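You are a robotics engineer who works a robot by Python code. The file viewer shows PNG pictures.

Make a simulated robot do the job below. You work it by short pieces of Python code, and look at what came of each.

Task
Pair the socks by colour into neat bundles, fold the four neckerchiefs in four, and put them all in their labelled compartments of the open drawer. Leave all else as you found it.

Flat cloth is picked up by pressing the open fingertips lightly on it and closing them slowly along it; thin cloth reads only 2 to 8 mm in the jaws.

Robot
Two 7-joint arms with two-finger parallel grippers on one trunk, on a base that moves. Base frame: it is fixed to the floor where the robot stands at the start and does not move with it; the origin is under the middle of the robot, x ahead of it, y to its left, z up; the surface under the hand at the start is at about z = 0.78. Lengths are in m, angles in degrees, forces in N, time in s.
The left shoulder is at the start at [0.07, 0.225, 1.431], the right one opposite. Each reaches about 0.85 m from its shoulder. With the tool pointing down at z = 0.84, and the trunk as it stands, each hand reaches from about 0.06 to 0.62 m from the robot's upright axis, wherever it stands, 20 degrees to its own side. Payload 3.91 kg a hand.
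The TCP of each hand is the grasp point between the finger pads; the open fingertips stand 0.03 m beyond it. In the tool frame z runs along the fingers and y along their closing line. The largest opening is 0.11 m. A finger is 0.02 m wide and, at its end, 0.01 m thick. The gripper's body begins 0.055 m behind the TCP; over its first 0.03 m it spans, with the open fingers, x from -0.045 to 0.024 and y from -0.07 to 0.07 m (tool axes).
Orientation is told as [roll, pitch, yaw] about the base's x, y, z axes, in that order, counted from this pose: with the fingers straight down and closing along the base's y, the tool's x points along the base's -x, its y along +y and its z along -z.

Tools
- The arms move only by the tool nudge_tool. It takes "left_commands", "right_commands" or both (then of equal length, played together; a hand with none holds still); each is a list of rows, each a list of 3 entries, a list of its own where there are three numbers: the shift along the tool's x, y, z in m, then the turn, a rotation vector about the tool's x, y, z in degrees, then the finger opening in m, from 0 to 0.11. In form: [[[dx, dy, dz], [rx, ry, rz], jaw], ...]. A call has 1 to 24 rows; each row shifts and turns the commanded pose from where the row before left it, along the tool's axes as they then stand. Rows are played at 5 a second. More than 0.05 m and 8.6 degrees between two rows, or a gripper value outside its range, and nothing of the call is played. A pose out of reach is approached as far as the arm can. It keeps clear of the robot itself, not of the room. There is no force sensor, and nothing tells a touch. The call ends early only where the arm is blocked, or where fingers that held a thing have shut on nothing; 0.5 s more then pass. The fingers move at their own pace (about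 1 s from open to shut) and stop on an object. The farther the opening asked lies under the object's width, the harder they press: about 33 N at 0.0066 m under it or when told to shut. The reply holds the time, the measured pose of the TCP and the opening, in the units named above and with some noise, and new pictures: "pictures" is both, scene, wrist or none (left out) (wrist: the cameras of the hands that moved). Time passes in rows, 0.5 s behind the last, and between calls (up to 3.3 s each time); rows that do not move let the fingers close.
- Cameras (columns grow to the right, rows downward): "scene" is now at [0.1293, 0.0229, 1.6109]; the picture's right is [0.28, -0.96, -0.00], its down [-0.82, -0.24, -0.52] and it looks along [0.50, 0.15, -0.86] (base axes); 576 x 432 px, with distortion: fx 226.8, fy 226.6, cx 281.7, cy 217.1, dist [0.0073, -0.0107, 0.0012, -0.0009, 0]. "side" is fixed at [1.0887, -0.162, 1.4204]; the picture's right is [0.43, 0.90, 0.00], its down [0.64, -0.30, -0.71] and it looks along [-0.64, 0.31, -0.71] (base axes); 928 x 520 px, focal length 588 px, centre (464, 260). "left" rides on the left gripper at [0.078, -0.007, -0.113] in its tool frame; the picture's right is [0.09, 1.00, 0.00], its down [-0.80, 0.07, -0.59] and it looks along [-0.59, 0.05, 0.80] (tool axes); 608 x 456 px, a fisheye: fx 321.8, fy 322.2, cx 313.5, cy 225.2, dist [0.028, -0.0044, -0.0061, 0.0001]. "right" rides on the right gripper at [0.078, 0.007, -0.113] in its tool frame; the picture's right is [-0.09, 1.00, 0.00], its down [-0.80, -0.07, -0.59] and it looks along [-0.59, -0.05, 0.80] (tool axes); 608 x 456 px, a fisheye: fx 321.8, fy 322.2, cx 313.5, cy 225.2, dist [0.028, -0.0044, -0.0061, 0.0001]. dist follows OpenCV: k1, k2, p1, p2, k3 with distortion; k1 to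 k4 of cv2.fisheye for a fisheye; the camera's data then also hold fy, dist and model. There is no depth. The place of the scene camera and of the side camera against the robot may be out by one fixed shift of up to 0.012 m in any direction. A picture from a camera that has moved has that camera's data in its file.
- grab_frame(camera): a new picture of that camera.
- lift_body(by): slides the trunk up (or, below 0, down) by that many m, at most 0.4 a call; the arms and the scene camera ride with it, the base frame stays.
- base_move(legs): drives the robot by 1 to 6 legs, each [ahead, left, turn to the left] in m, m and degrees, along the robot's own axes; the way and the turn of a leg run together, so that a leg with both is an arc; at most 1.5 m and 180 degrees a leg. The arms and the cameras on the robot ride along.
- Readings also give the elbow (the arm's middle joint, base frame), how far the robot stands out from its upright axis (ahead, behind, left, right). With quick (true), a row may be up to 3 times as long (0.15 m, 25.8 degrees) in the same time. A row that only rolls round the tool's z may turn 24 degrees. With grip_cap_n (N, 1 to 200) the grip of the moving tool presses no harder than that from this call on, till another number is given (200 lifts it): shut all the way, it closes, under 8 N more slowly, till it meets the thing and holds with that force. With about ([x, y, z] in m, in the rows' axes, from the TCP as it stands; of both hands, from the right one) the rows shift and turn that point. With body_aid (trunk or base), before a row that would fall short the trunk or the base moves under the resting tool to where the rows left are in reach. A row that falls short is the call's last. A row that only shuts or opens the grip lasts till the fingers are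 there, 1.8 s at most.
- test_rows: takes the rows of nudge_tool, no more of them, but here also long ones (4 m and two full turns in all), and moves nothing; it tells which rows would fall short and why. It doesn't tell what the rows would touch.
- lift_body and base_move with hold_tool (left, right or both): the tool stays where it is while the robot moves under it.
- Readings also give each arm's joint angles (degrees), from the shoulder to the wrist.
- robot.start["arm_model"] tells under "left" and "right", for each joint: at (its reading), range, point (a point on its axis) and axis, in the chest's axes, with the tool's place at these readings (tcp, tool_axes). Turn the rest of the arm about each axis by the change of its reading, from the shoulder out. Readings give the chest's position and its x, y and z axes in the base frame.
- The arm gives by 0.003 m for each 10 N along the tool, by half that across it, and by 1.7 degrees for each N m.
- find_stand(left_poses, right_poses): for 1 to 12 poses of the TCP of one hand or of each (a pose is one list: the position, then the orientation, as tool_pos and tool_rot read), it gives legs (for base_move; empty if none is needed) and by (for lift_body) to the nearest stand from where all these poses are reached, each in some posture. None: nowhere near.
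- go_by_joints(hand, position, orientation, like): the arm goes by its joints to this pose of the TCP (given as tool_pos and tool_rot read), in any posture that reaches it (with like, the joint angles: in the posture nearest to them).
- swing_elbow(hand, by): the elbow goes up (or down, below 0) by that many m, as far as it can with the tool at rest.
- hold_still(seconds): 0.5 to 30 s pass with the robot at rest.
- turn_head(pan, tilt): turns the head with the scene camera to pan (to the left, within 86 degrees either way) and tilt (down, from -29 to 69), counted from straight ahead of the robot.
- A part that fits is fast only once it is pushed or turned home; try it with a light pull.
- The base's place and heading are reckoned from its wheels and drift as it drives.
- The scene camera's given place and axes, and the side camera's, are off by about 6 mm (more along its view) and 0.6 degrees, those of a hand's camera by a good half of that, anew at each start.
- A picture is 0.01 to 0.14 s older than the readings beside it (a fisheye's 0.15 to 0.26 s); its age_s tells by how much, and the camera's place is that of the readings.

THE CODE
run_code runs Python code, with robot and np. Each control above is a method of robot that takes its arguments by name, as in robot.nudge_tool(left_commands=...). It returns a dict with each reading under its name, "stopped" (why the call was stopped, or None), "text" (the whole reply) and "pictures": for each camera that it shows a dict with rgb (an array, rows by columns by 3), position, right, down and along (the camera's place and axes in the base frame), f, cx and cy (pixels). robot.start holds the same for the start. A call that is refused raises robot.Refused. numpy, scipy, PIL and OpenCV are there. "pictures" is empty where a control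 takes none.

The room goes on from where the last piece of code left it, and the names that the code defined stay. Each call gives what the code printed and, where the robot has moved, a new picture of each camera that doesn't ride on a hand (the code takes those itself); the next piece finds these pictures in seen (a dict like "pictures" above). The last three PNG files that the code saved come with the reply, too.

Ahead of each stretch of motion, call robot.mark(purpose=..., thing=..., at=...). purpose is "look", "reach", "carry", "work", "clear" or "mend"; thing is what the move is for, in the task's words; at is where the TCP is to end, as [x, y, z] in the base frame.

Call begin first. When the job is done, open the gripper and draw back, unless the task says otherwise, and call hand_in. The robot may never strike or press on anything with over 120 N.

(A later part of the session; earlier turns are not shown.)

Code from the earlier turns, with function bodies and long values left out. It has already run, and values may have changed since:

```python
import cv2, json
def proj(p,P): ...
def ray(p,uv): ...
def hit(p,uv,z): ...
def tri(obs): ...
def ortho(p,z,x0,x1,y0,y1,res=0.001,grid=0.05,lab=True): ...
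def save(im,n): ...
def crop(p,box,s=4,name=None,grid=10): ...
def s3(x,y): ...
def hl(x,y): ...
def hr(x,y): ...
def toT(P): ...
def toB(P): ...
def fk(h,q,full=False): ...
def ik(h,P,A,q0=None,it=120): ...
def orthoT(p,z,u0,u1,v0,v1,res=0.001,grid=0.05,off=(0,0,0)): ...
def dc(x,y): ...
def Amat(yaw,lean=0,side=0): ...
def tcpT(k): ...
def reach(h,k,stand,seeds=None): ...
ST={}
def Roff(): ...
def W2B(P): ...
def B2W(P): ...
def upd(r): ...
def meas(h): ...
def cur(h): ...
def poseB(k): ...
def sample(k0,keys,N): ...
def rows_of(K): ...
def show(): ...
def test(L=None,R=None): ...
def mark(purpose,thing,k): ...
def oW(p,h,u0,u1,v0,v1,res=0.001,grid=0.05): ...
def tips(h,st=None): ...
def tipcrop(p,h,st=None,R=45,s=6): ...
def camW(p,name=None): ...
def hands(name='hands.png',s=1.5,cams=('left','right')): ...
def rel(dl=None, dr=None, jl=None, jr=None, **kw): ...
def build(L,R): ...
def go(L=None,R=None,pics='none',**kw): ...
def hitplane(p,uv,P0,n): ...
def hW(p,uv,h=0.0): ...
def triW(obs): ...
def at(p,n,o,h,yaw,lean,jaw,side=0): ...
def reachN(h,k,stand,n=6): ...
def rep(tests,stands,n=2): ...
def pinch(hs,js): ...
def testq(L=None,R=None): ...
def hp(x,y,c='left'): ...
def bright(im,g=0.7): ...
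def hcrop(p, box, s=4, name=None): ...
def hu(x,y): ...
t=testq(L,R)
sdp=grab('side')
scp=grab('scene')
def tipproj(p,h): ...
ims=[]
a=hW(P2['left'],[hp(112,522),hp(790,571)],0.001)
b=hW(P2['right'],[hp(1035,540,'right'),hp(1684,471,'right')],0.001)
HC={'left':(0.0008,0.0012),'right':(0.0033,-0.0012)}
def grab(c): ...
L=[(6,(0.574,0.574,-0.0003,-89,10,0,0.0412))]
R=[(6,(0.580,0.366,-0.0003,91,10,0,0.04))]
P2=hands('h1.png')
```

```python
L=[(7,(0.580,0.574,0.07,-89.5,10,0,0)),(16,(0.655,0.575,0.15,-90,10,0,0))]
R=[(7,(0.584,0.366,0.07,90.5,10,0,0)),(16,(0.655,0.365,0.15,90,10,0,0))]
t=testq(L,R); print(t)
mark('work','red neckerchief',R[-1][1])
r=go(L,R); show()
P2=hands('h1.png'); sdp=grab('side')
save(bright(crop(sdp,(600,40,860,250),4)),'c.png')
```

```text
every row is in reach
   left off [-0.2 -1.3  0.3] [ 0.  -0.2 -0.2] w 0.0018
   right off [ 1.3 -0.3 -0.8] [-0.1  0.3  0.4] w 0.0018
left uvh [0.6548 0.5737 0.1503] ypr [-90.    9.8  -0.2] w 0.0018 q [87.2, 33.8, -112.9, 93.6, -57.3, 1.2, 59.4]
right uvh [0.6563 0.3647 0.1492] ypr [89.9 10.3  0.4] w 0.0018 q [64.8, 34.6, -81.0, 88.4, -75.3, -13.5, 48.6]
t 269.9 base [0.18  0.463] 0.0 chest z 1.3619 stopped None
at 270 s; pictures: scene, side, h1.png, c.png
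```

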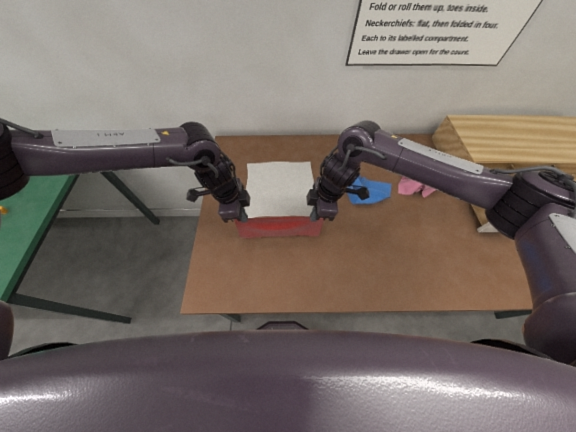

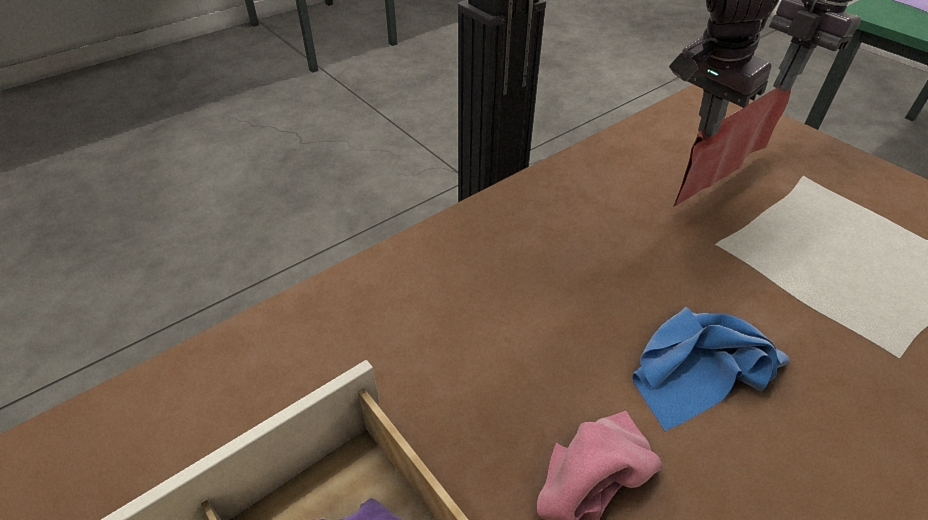

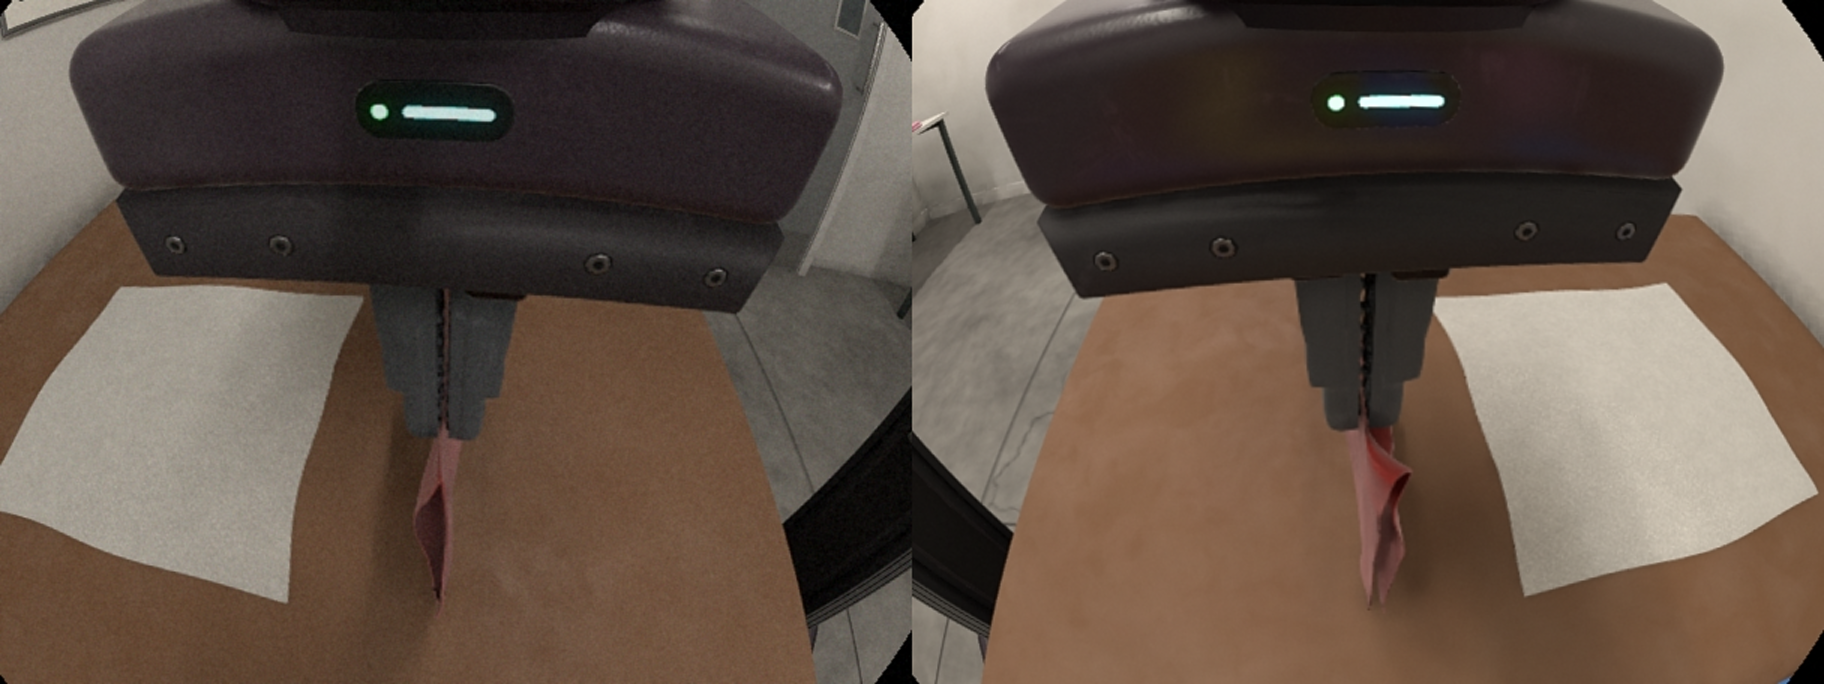

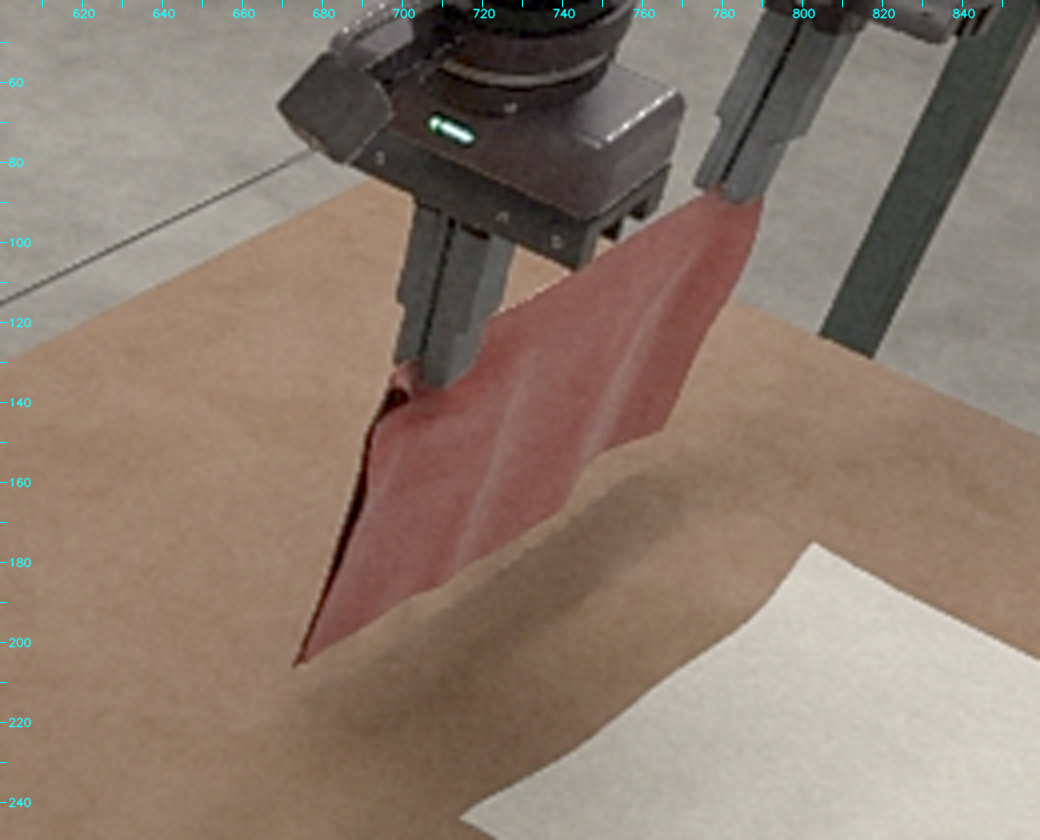

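```python
def laydown(u0,vl,vr,tilt=40,L0=0.125,hend=0.016,lean=10):
    prof=[(3,-0.008,L0-0.002,3),(7,-0.032,L0-0.03,12),(11,-0.063,L0-0.063,22),(15,-0.097,0.034,32),(20,-0.128,hend,tilt)]
    L=[(t,(u0+d,vl,h,-90,lean,s*tilt/40,0)) for t,d,h,s in prof]; R=[(t,(u0+d,vr,h,90,lean,-s*tilt/40,0)) for t,d,h,s in prof]
    return L,R
for tilt in (40,30,20):
    L,R=laydown(0.655,0.575,0.365,tilt); t=testq(L,R); print(tilt,t)
    if t.startswith('every'): break
mark('work','red neckerchief',R[-1][1])
r=go(L,R); show()
P2=hands('h1.png'); sdp=grab('side')
save(bright(crop(sdp,(560,60,820,260),4)),'c.png')
```

```text
40 every row is in reach
   left off [-0.5 -0.1 -0.2] [-0.2  0.  -0.2] w 0.0018
   right off [-1.6 -0.2  0.6] [0.2 0.1 0.1] w 0.0018
left uvh [0.5265 0.5749 0.0158] ypr [-90.2  10.   39.8] w 0.0018 q [52.9, 35.0, -139.3, 103.9, 41.8, -56.9, 7.9]
right uvh [0.5254 0.3648 0.0166] ypr [ 90.2  10.1 -39.9] w 0.0018 q [42.6, 38.8, -126.7, 103.4, 43.3, -53.8, -4.0]
t 274.8 base [0.18  0.463] 0.0 chest z 1.3625 stopped None
at 275 s; pictures: scene, side, h1.png, c.png
```

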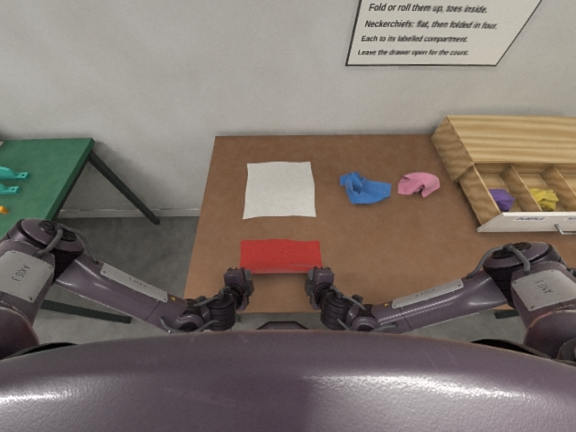

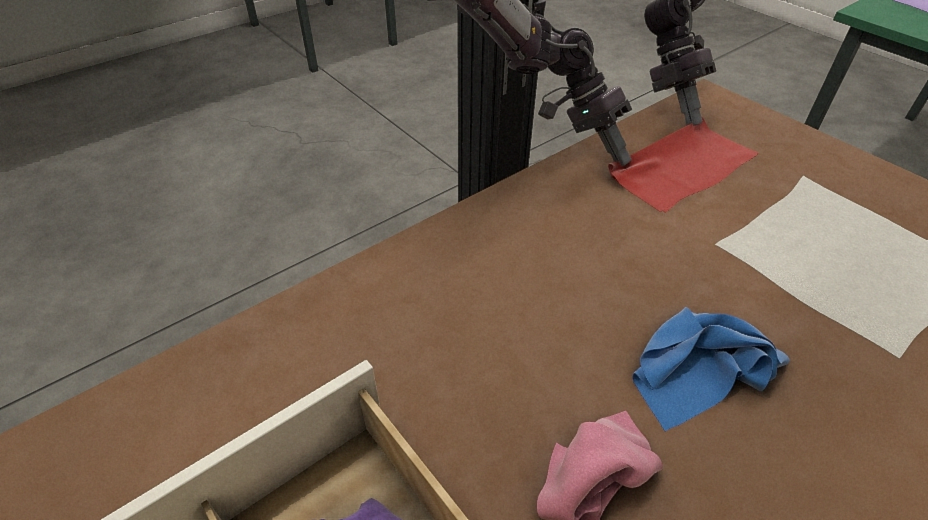

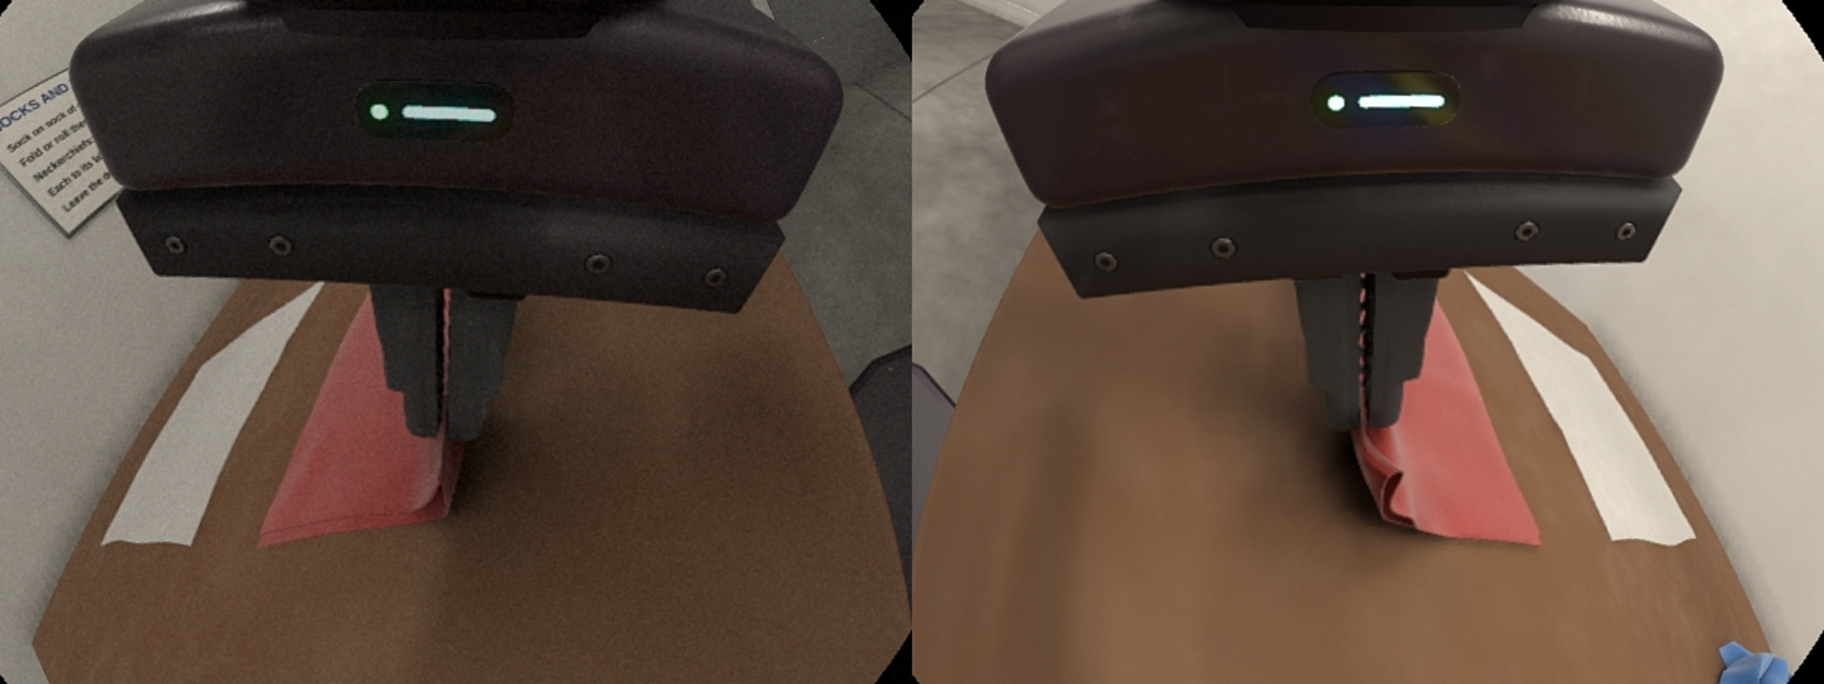

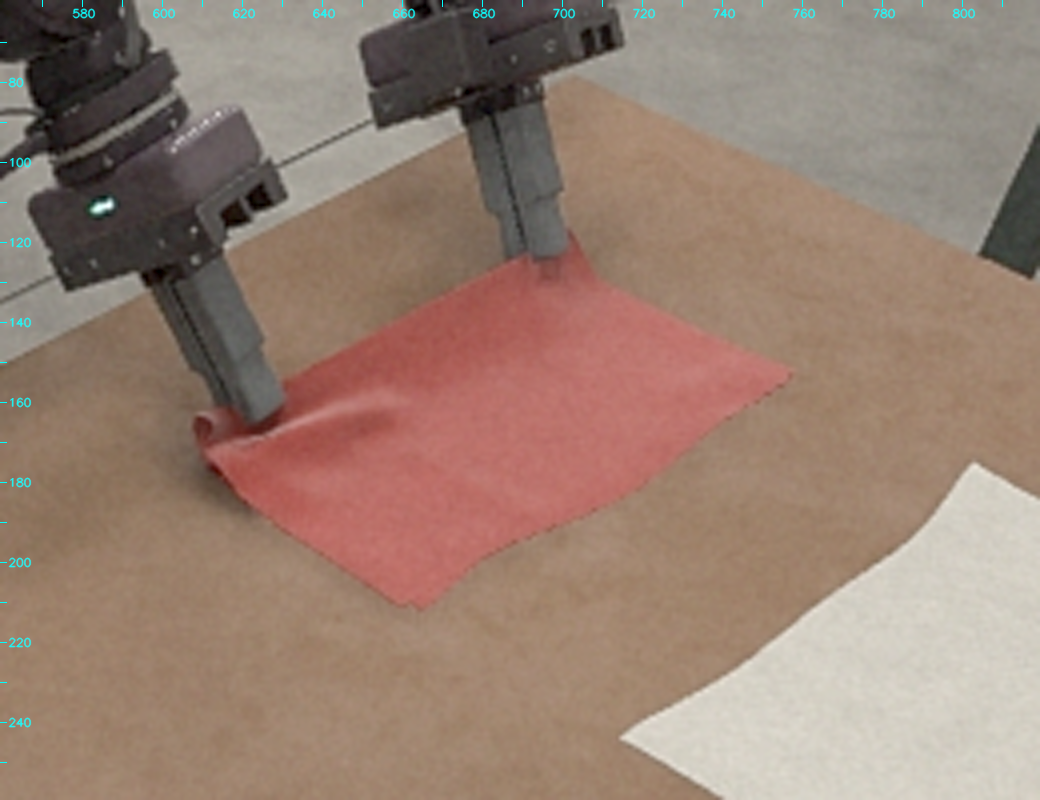

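```python
L=[(2,(0.523,0.575,0.017,-90,10,40,0.018)),(7,(0.492,0.578,0.028,-90,10,40,0.022)),(12,(0.485,0.62,0.08,-85,12,25,0.035))]
R=[(2,(0.523,0.365,0.017,90,10,-40,0.018)),(7,(0.492,0.362,0.028,90,10,-40,0.022)),(12,(0.49,0.365,0.08,75,10,-25,0.04))]
print(testq(L,R))
mark('clear','red neckerchief',R[-1][1])
r=go(L,R)
sdp=grab('side'); scp=grab('scene')
save(np.hstack([oW(p,0.002,0.46,0.72,0.28,0.66,0.0005,0.02) for p in (sdp,scp)]),'o.png')
```

```text
every row is in reach
   left off [ 0.4  2.2 -0.6] [ 0.4 -0.3  0.3] w 0.0356
   right off [ 0.9 -0.5 -0.8] [ 0.1 -0.4 -0.2] w 0.0405
at 279 s; pictures: scene, side, o.png
```

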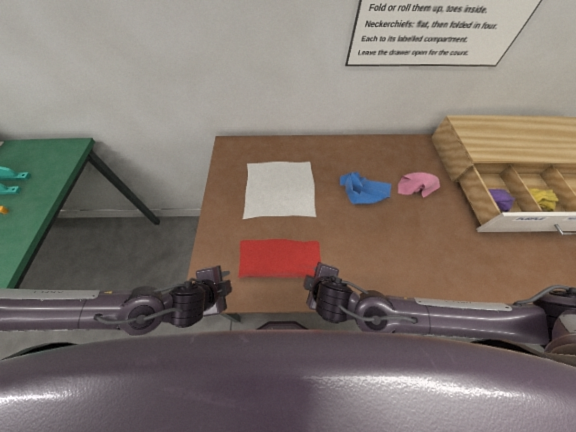

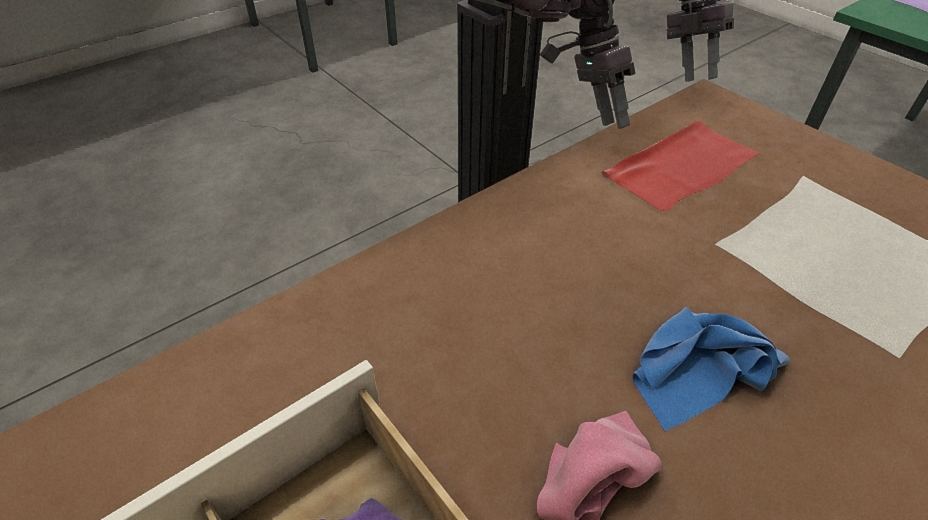

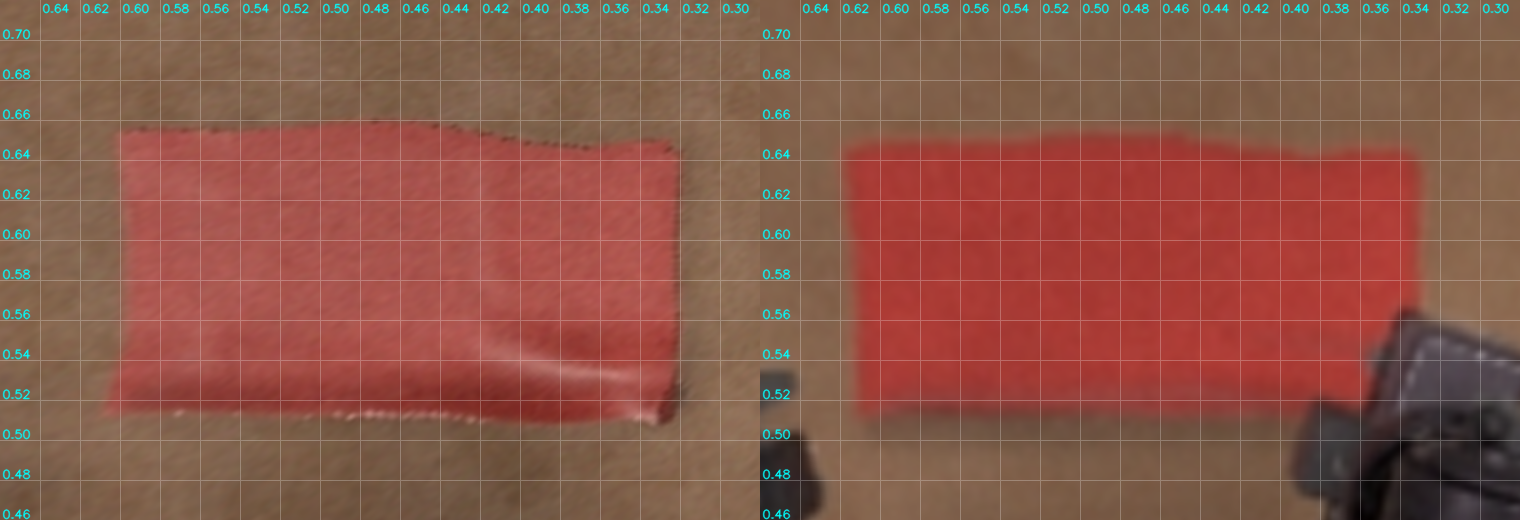

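```python
L=[(14,(0.52,0.75,0.12,-70,15,5,0.04))]
R=[(8,(0.545,0.425,0.085,35,4,-10,0.056)),(16,(0.582,0.468,0.04,0,0,0,0.06))]
t=testq(L,R); print(t)
mark('reach','red neckerchief',(0.582,0.468,0,0,0,0))
r=go(L,R); show()
P2=hands('h1.png',2,('right',))
save(oW(P2['right'],0.002,0.46,0.72,0.28,0.66,0.0004,0.02),'o.png')
```

```text
every row is in reach
   left off [ 0.1  0.2 -0.5] [-0.5  0.3  0.2] w 0.0386
   right off [ 1.2 -0.9 -0.1] [-0.3  0.1  0.2] w 0.0594
left uvh [0.5201 0.7502 0.1195] ypr [-70.5  15.3   5.2] w 0.0386 q [57.2, 83.6, -96.4, 120.9, -40.9, -15.8, 46.0]
right uvh [0.5832 0.4671 0.0399] ypr [-0.3  0.1  0.2] w 0.0594 q [3.5, -3.1, -36.5, 84.7, 15.4, -89.0, 21.4]
t 282.9 base [0.18  0.463] 0.0 chest z 1.3625 stopped None
at 283 s; pictures: scene, side, h1.png, o.png
```

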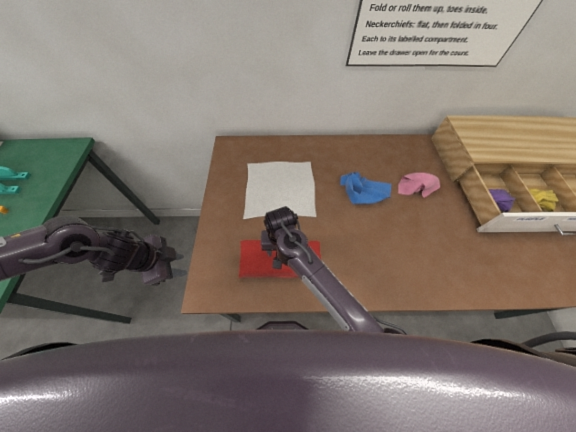

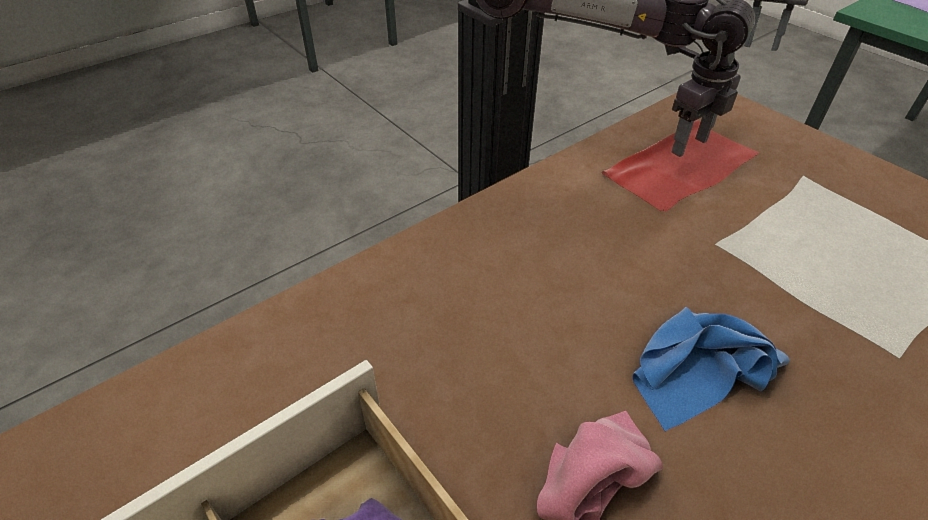

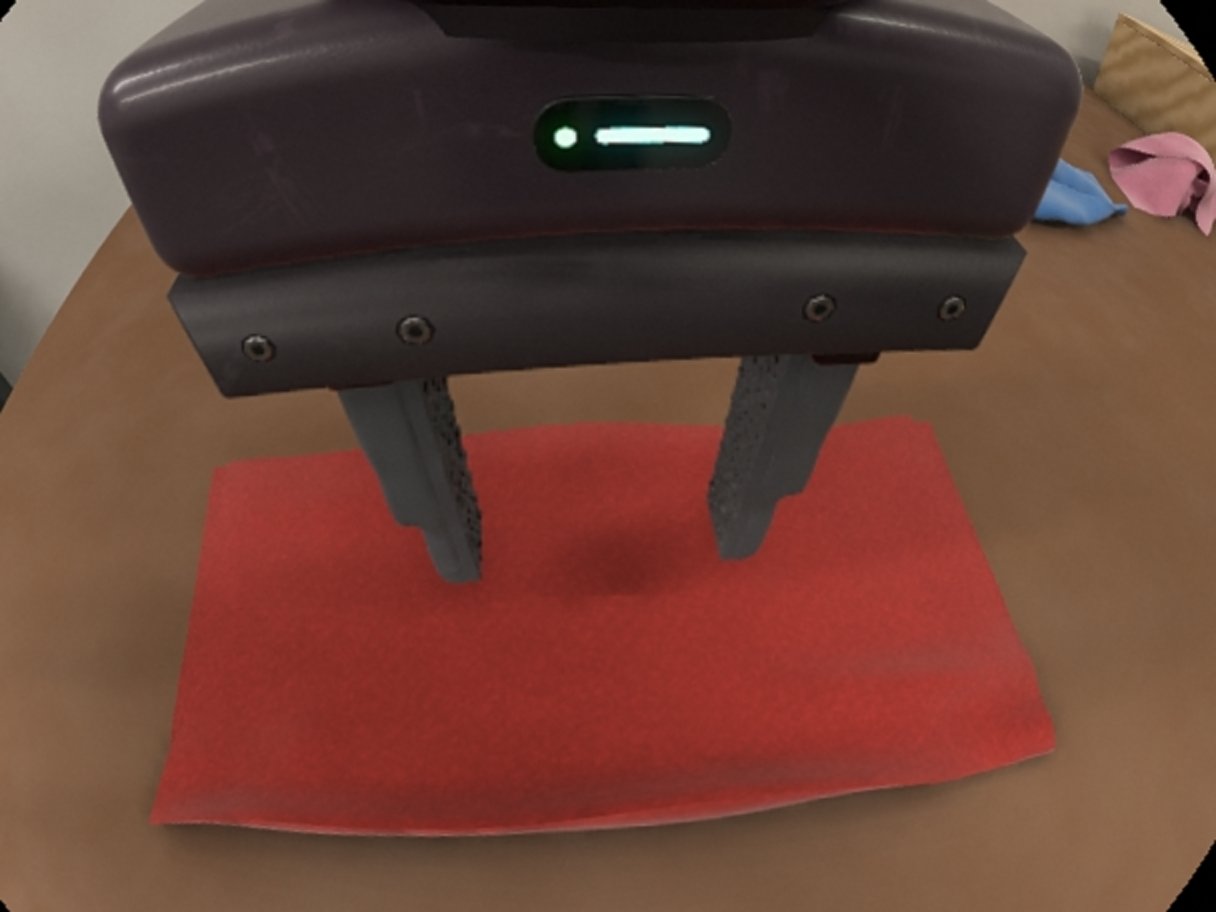

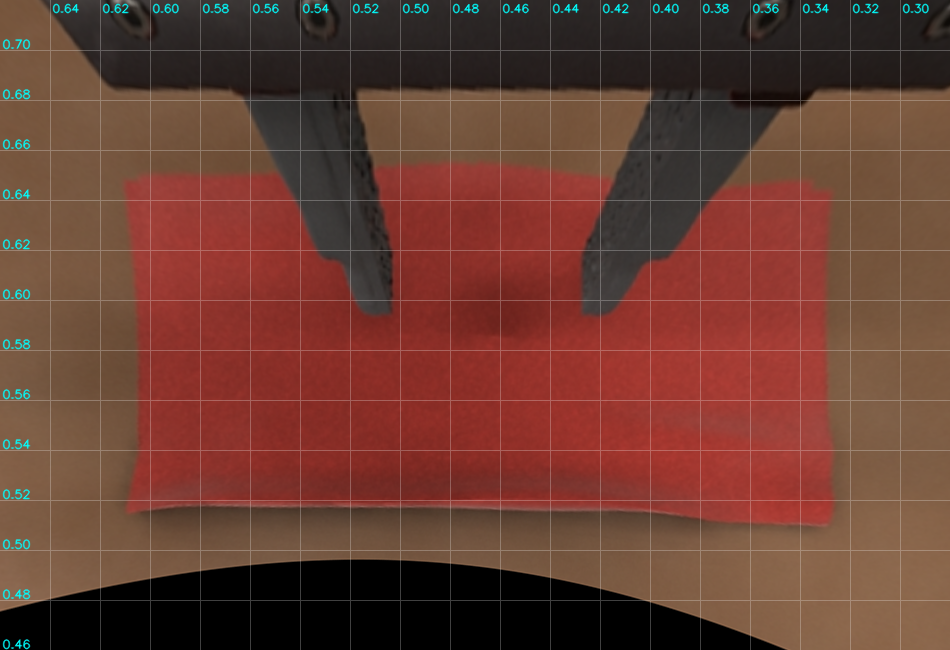

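```python
R=[(6,(0.583,0.4685,-0.0005,0,0,0,0.06))]
r=go(None,R); pinch('r',[0.046,0.033,0.021,0.012,0])
P2=hands('h0.png',1.5,('right',))
mark('work','red neckerchief',(0.583,0.4685,0.14,0,0,0))
R=[(14,(0.583,0.4685,0.14,0,0,0,0))]
r=go(None,R); show()
P2=hands('h1.png',1.5); sdp=grab('side')
save(bright(crop(sdp,(580,40,820,240),4)),'c.png')
```

```text
right off [0.2 0.9 2. ] [0.3 0.1 0.1] w 0.0594
pinch 0.0386 0.0025 8.1
   right off [-0.1  0.5  0.4] [ 0.1 -0.1 -0.4] w 0.0025
left uvh [0.5201 0.7502 0.1196] ypr [-70.5  15.3   5.2] w 0.0386 q [57.2, 83.7, -96.4, 120.9, -40.9, -15.8, 45.9]
right uvh [0.5829 0.469  0.1404] ypr [ 0.1 -0.1 -0.4] w 0.0025 q [7.7, -0.5, -40.2, 98.8, 16.3, -105.7, 24.1]
t 295.6 base [0.18  0.463] 0.0 chest z 1.3625 stopped None
at 297 s; pictures: scene, side, h0.png, h1.png, c.png
```

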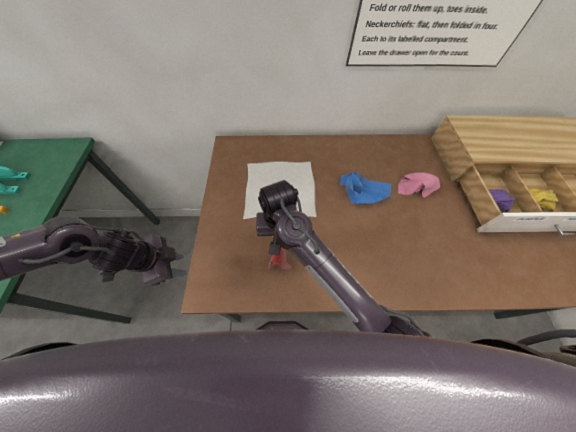

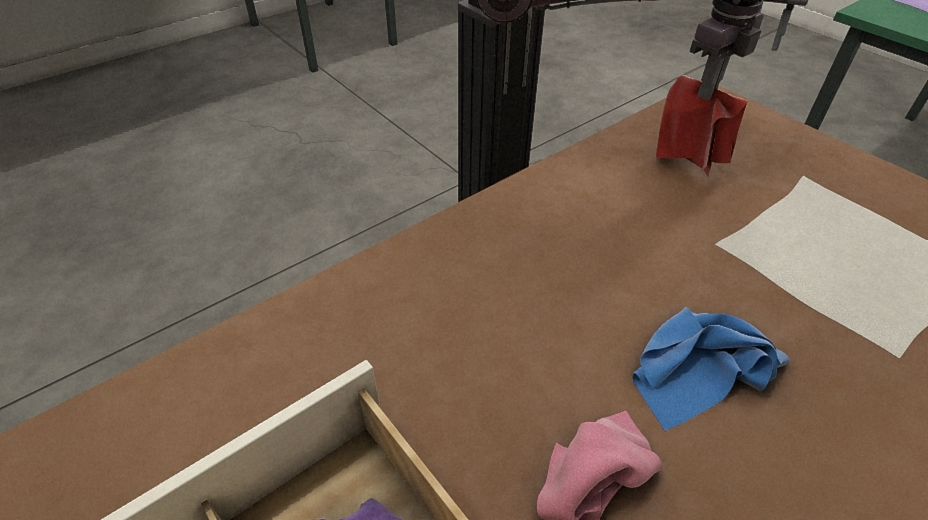

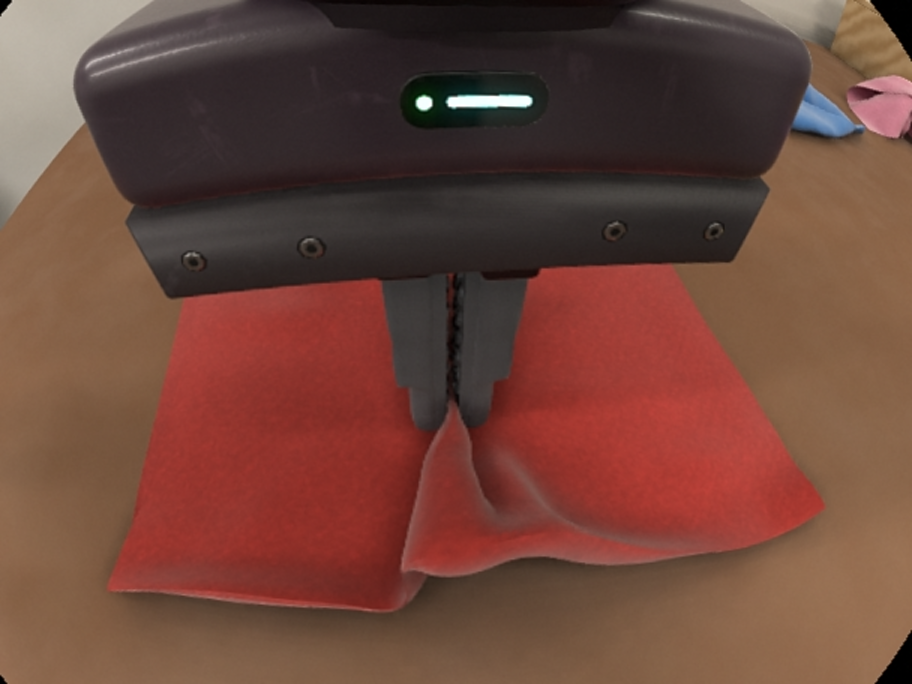

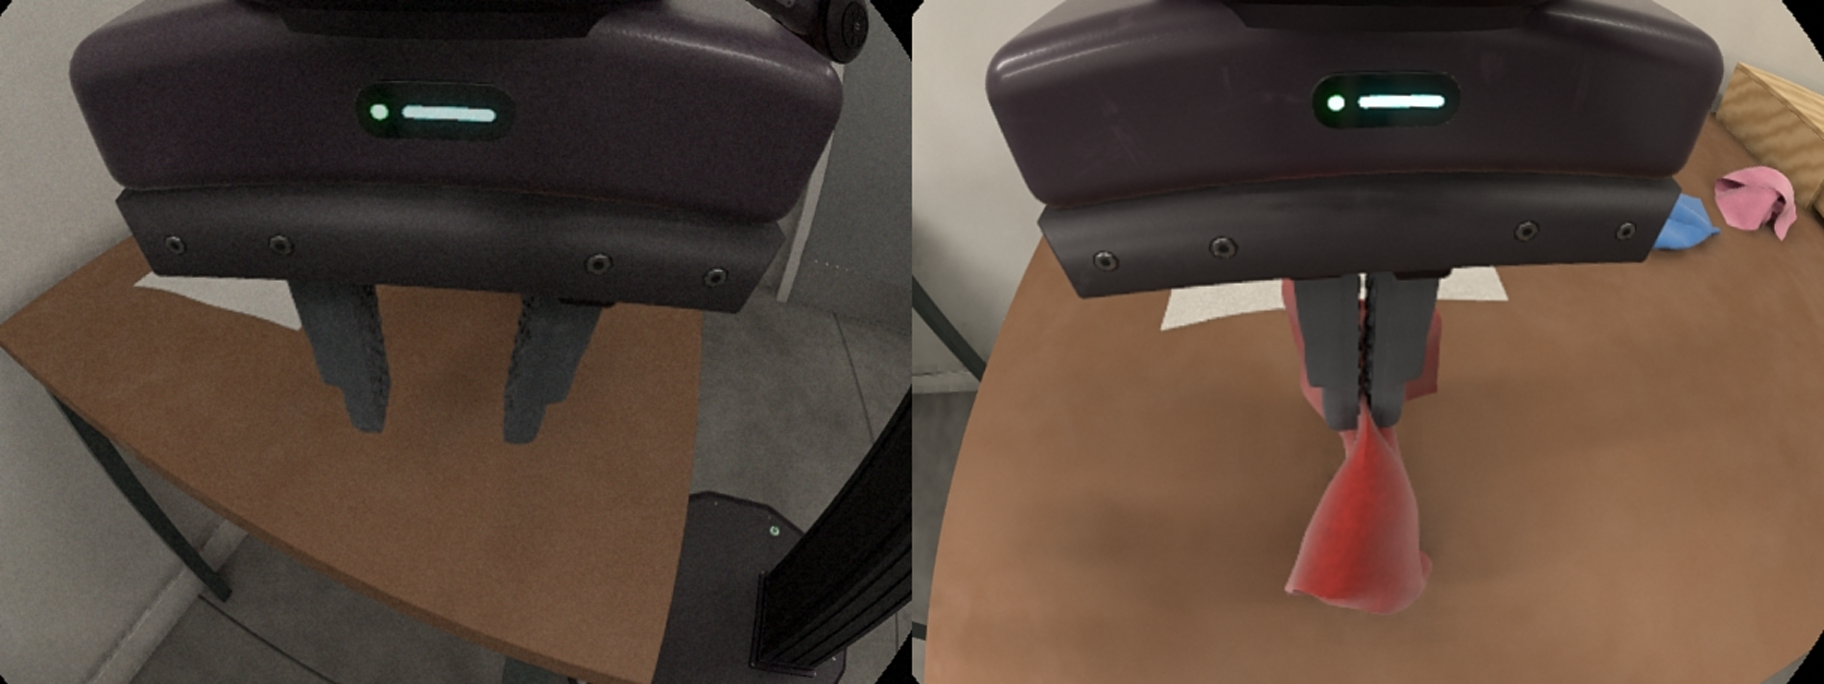

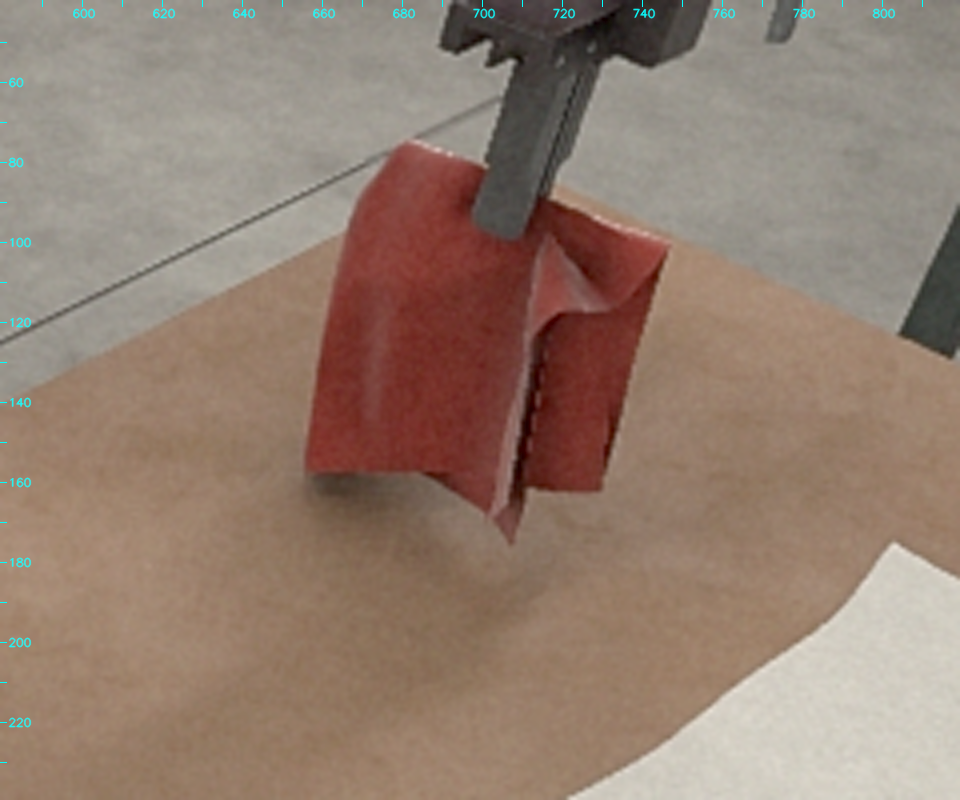

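```python
R=[(16,(0.797,0.27,0.245,0,0,0,0))]
t=testq(None,R); print(t)
if t.startswith('every'):
    mark('carry','red neckerchief',(0.797,-0.80,0.045,0,0,0))
    r=go(None,R); show()
    r=upd(robot.base_move(legs=[[0,-0.93,0]])); show()
P2=hands('h1.png',2,('right',)); scp=grab('scene')
save(np.hstack([oW(P2['right'],0.10,0.62,1.0,-0.92,-0.42,0.0007),oW(P2['right'],0.022,0.62,1.0,-0.92,-0.42,0.0007)]),'o.png')
```

```text
right hand would fall short: row 7, 8, 9, 10, 11, 12, 13, 14, 15 (row 7: the arm would meet the robot's body; short by 0.027 m and 0.0 degrees; another posture of the arm reaches the last pose; with body_aid the robot looks for a
at 297 s; pictures: scene, side, h1.png, o.png
```

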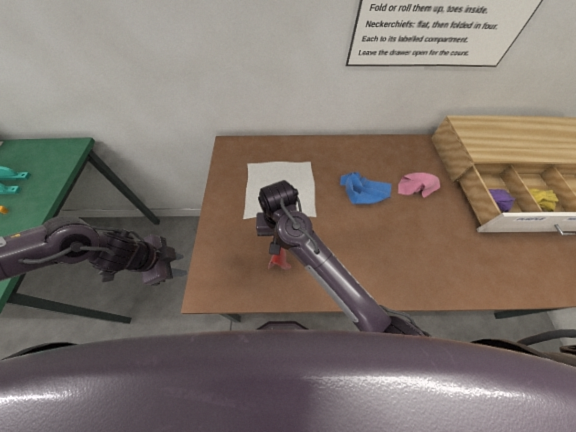

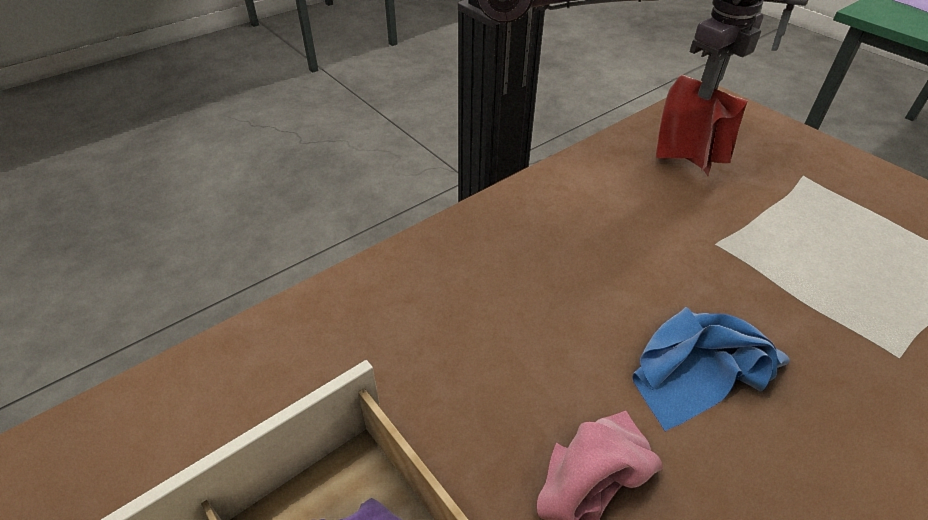

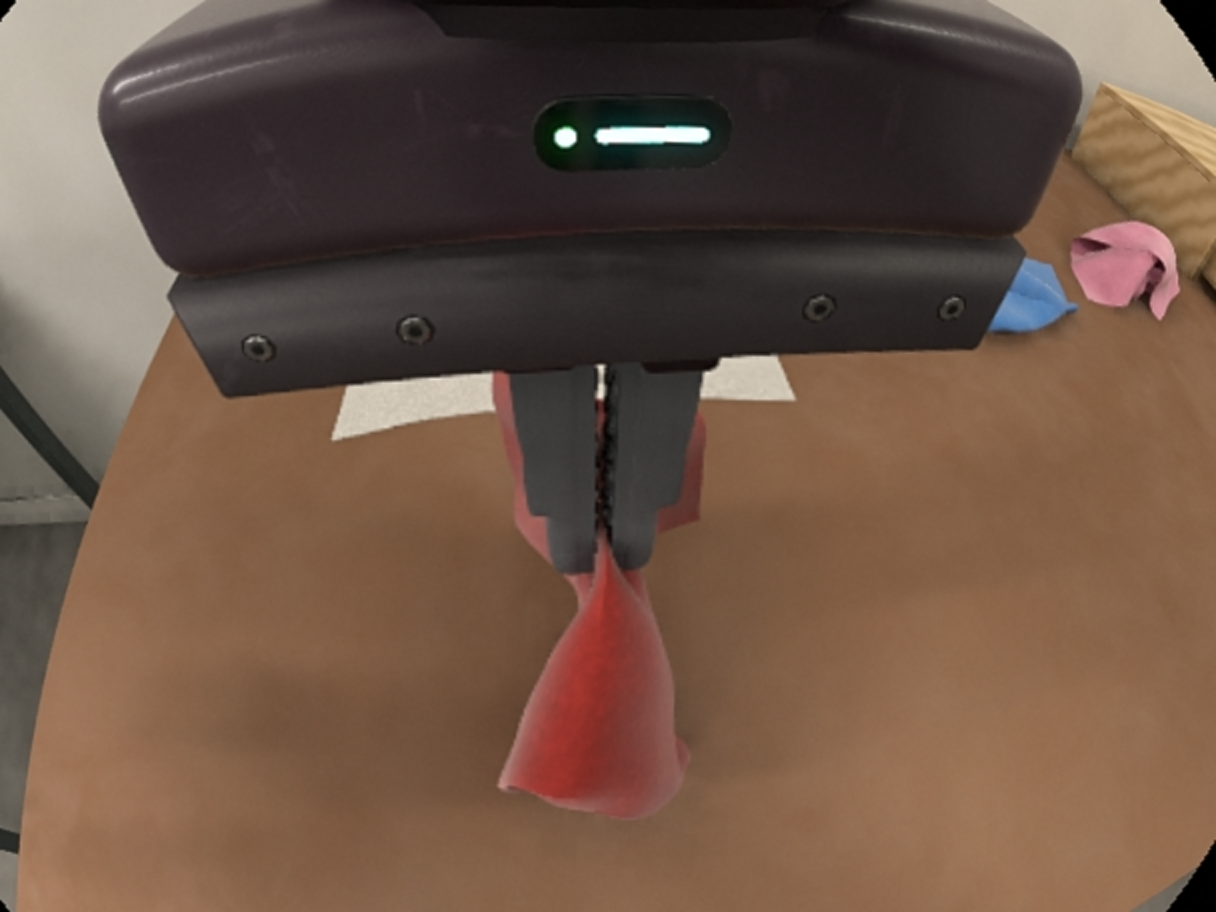

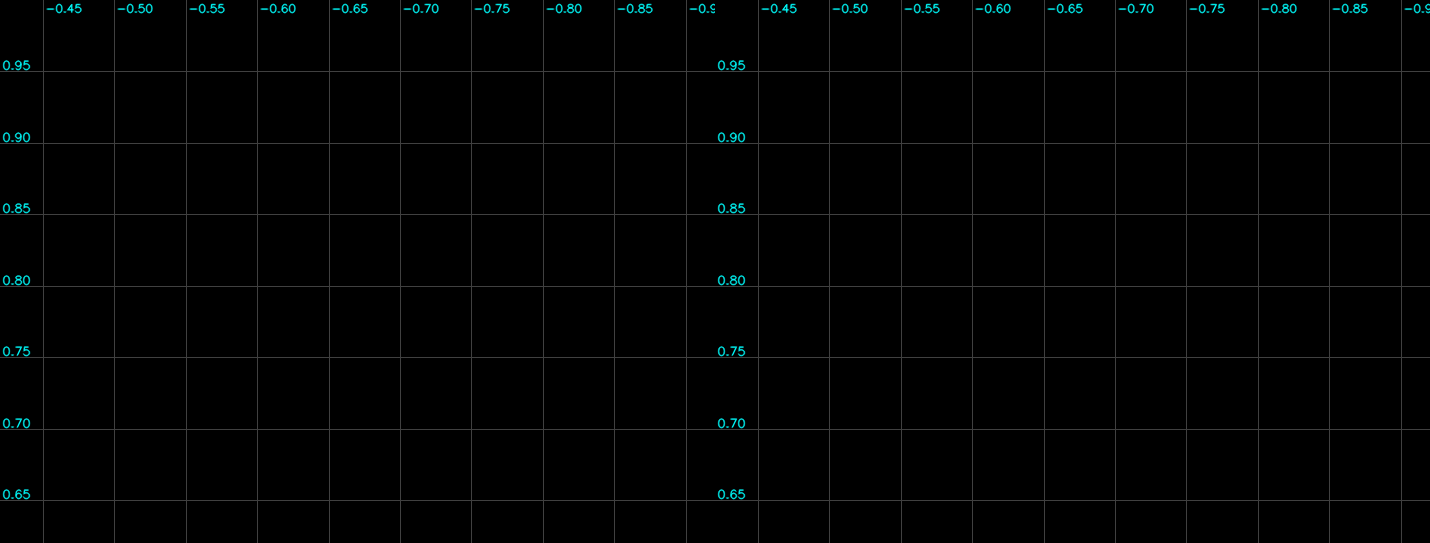

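```python
cands=[[(8,(0.72,0.42,0.165,0,0,0,0)),(18,(0.797,0.27,0.24,0,0,0,0))],
[(9,(0.76,0.38,0.16,0,0,0,0)),(18,(0.797,0.27,0.24,0,0,0,0))],
[(9,(0.74,0.40,0.17,0,4,0,0)),(18,(0.797,0.27,0.24,0,5,0,0))],
[(9,(0.76,0.44,0.16,0,0,0,0)),(18,(0.797,0.32,0.24,0,0,0,0))]]
ok=None
for R in cands:
    t=testq(None,R); print(t[:120])
    if t.startswith('every'): ok=R; break
if ok:
    mark('carry','red neckerchief',(0.797,-0.80,0.045,0,0,0))
    r=go(None,R); show()
    r=upd(robot.base_move(legs=[[0,-0.93,0]])); show()
    P2=hands('h1.png',2,('right',)); scp=grab('scene')
    save(np.hstack([oW(P2['right'],0.10,0.62,1.0,-0.92,-0.42,0.0007),oW(P2['right'],0.022,0.62,1.0,-0.92,-0.42,0.0007)]),'o.png')
```

```text
right hand would fall short: row 7, 8, 9, 10, 11, 12, 13, 14, 15, 16, 17, 18 (row 7: the arm would meet the robot's body
right hand would fall short: row 12 (row 12: the arm would meet the robot's body; short by 0.02 m and 0.0 degrees; anoth
right hand would fall short: row 13 (row 13: the arm would meet the robot's body; short by 0.021 m and 0.0 degrees; anot
right hand would fall short: row 5, 6, 7, 8, 9, 11, 12, 13, 14, 15, 16, 17 (row 5: the arm would meet the robot's body;
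at 297 s; pictures: scene, side
```

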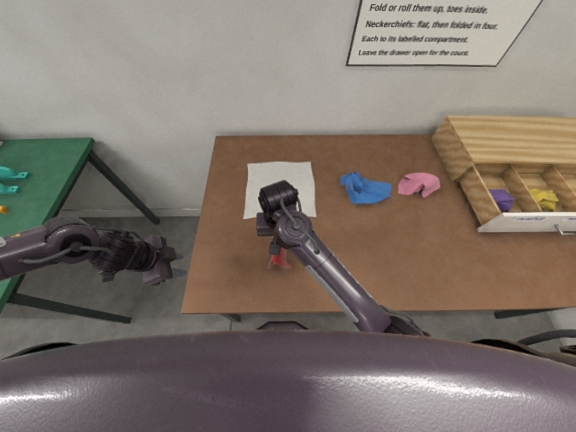

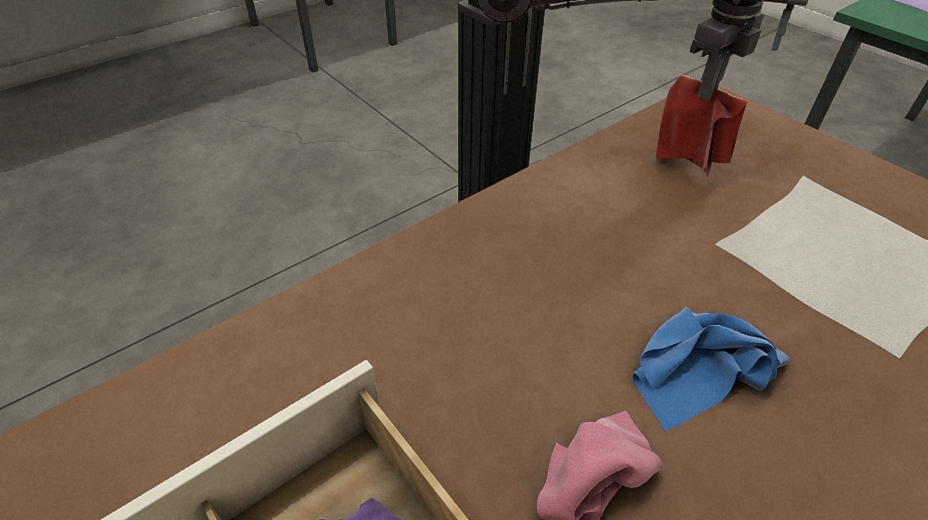

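```python
cands=[[(8,(0.64,0.33,0.16,0,0,0,0)),(18,(0.797,0.24,0.24,0,0,0,0))],
[(8,(0.63,0.28,0.16,0,0,0,0)),(18,(0.797,0.21,0.24,0,0,0,0))],
[(8,(0.62,0.28,0.19,0,0,0,0)),(18,(0.797,0.21,0.24,0,3,0,0))]]
ok=None
for R in cands:
    t=testq(None,R); print(t[:120])
    if t.startswith('every'): ok=R; break
if ok:
    mark('carry','red neckerchief',(0.797,-0.80,0.045,0,0,0))
    r=go(None,R); show()
    r=upd(robot.base_move(legs=[[0,-0.665-R[-1][1][1],0]])); show()
    P2=hands('h1.png',2,('right',)); scp=grab('scene')
    save(np.hstack([oW(P2['right'],0.10,0.62,1.0,-0.92,-0.42,0.0007),oW(P2['right'],0.022,0.62,1.0,-0.92,-0.42,0.0007)]),'o.png')
```

```text
right hand would fall short: row 7, 8, 9, 10, 11, 12, 13, 14, 15, 16, 17 (row 7: the arm would meet the robot's body; sh
right hand would fall short: row 6, 7, 8, 9, 10, 11, 12, 13, 14, 15, 16, 17 (row 6: the arm would meet the robot's body;
right hand would fall short: row 5, 6, 7, 8, 9, 10, 11, 12, 13, 14, 15, 16, 17 (row 5: the arm would meet the robot's bo
at 297 s; pictures: scene, side
```

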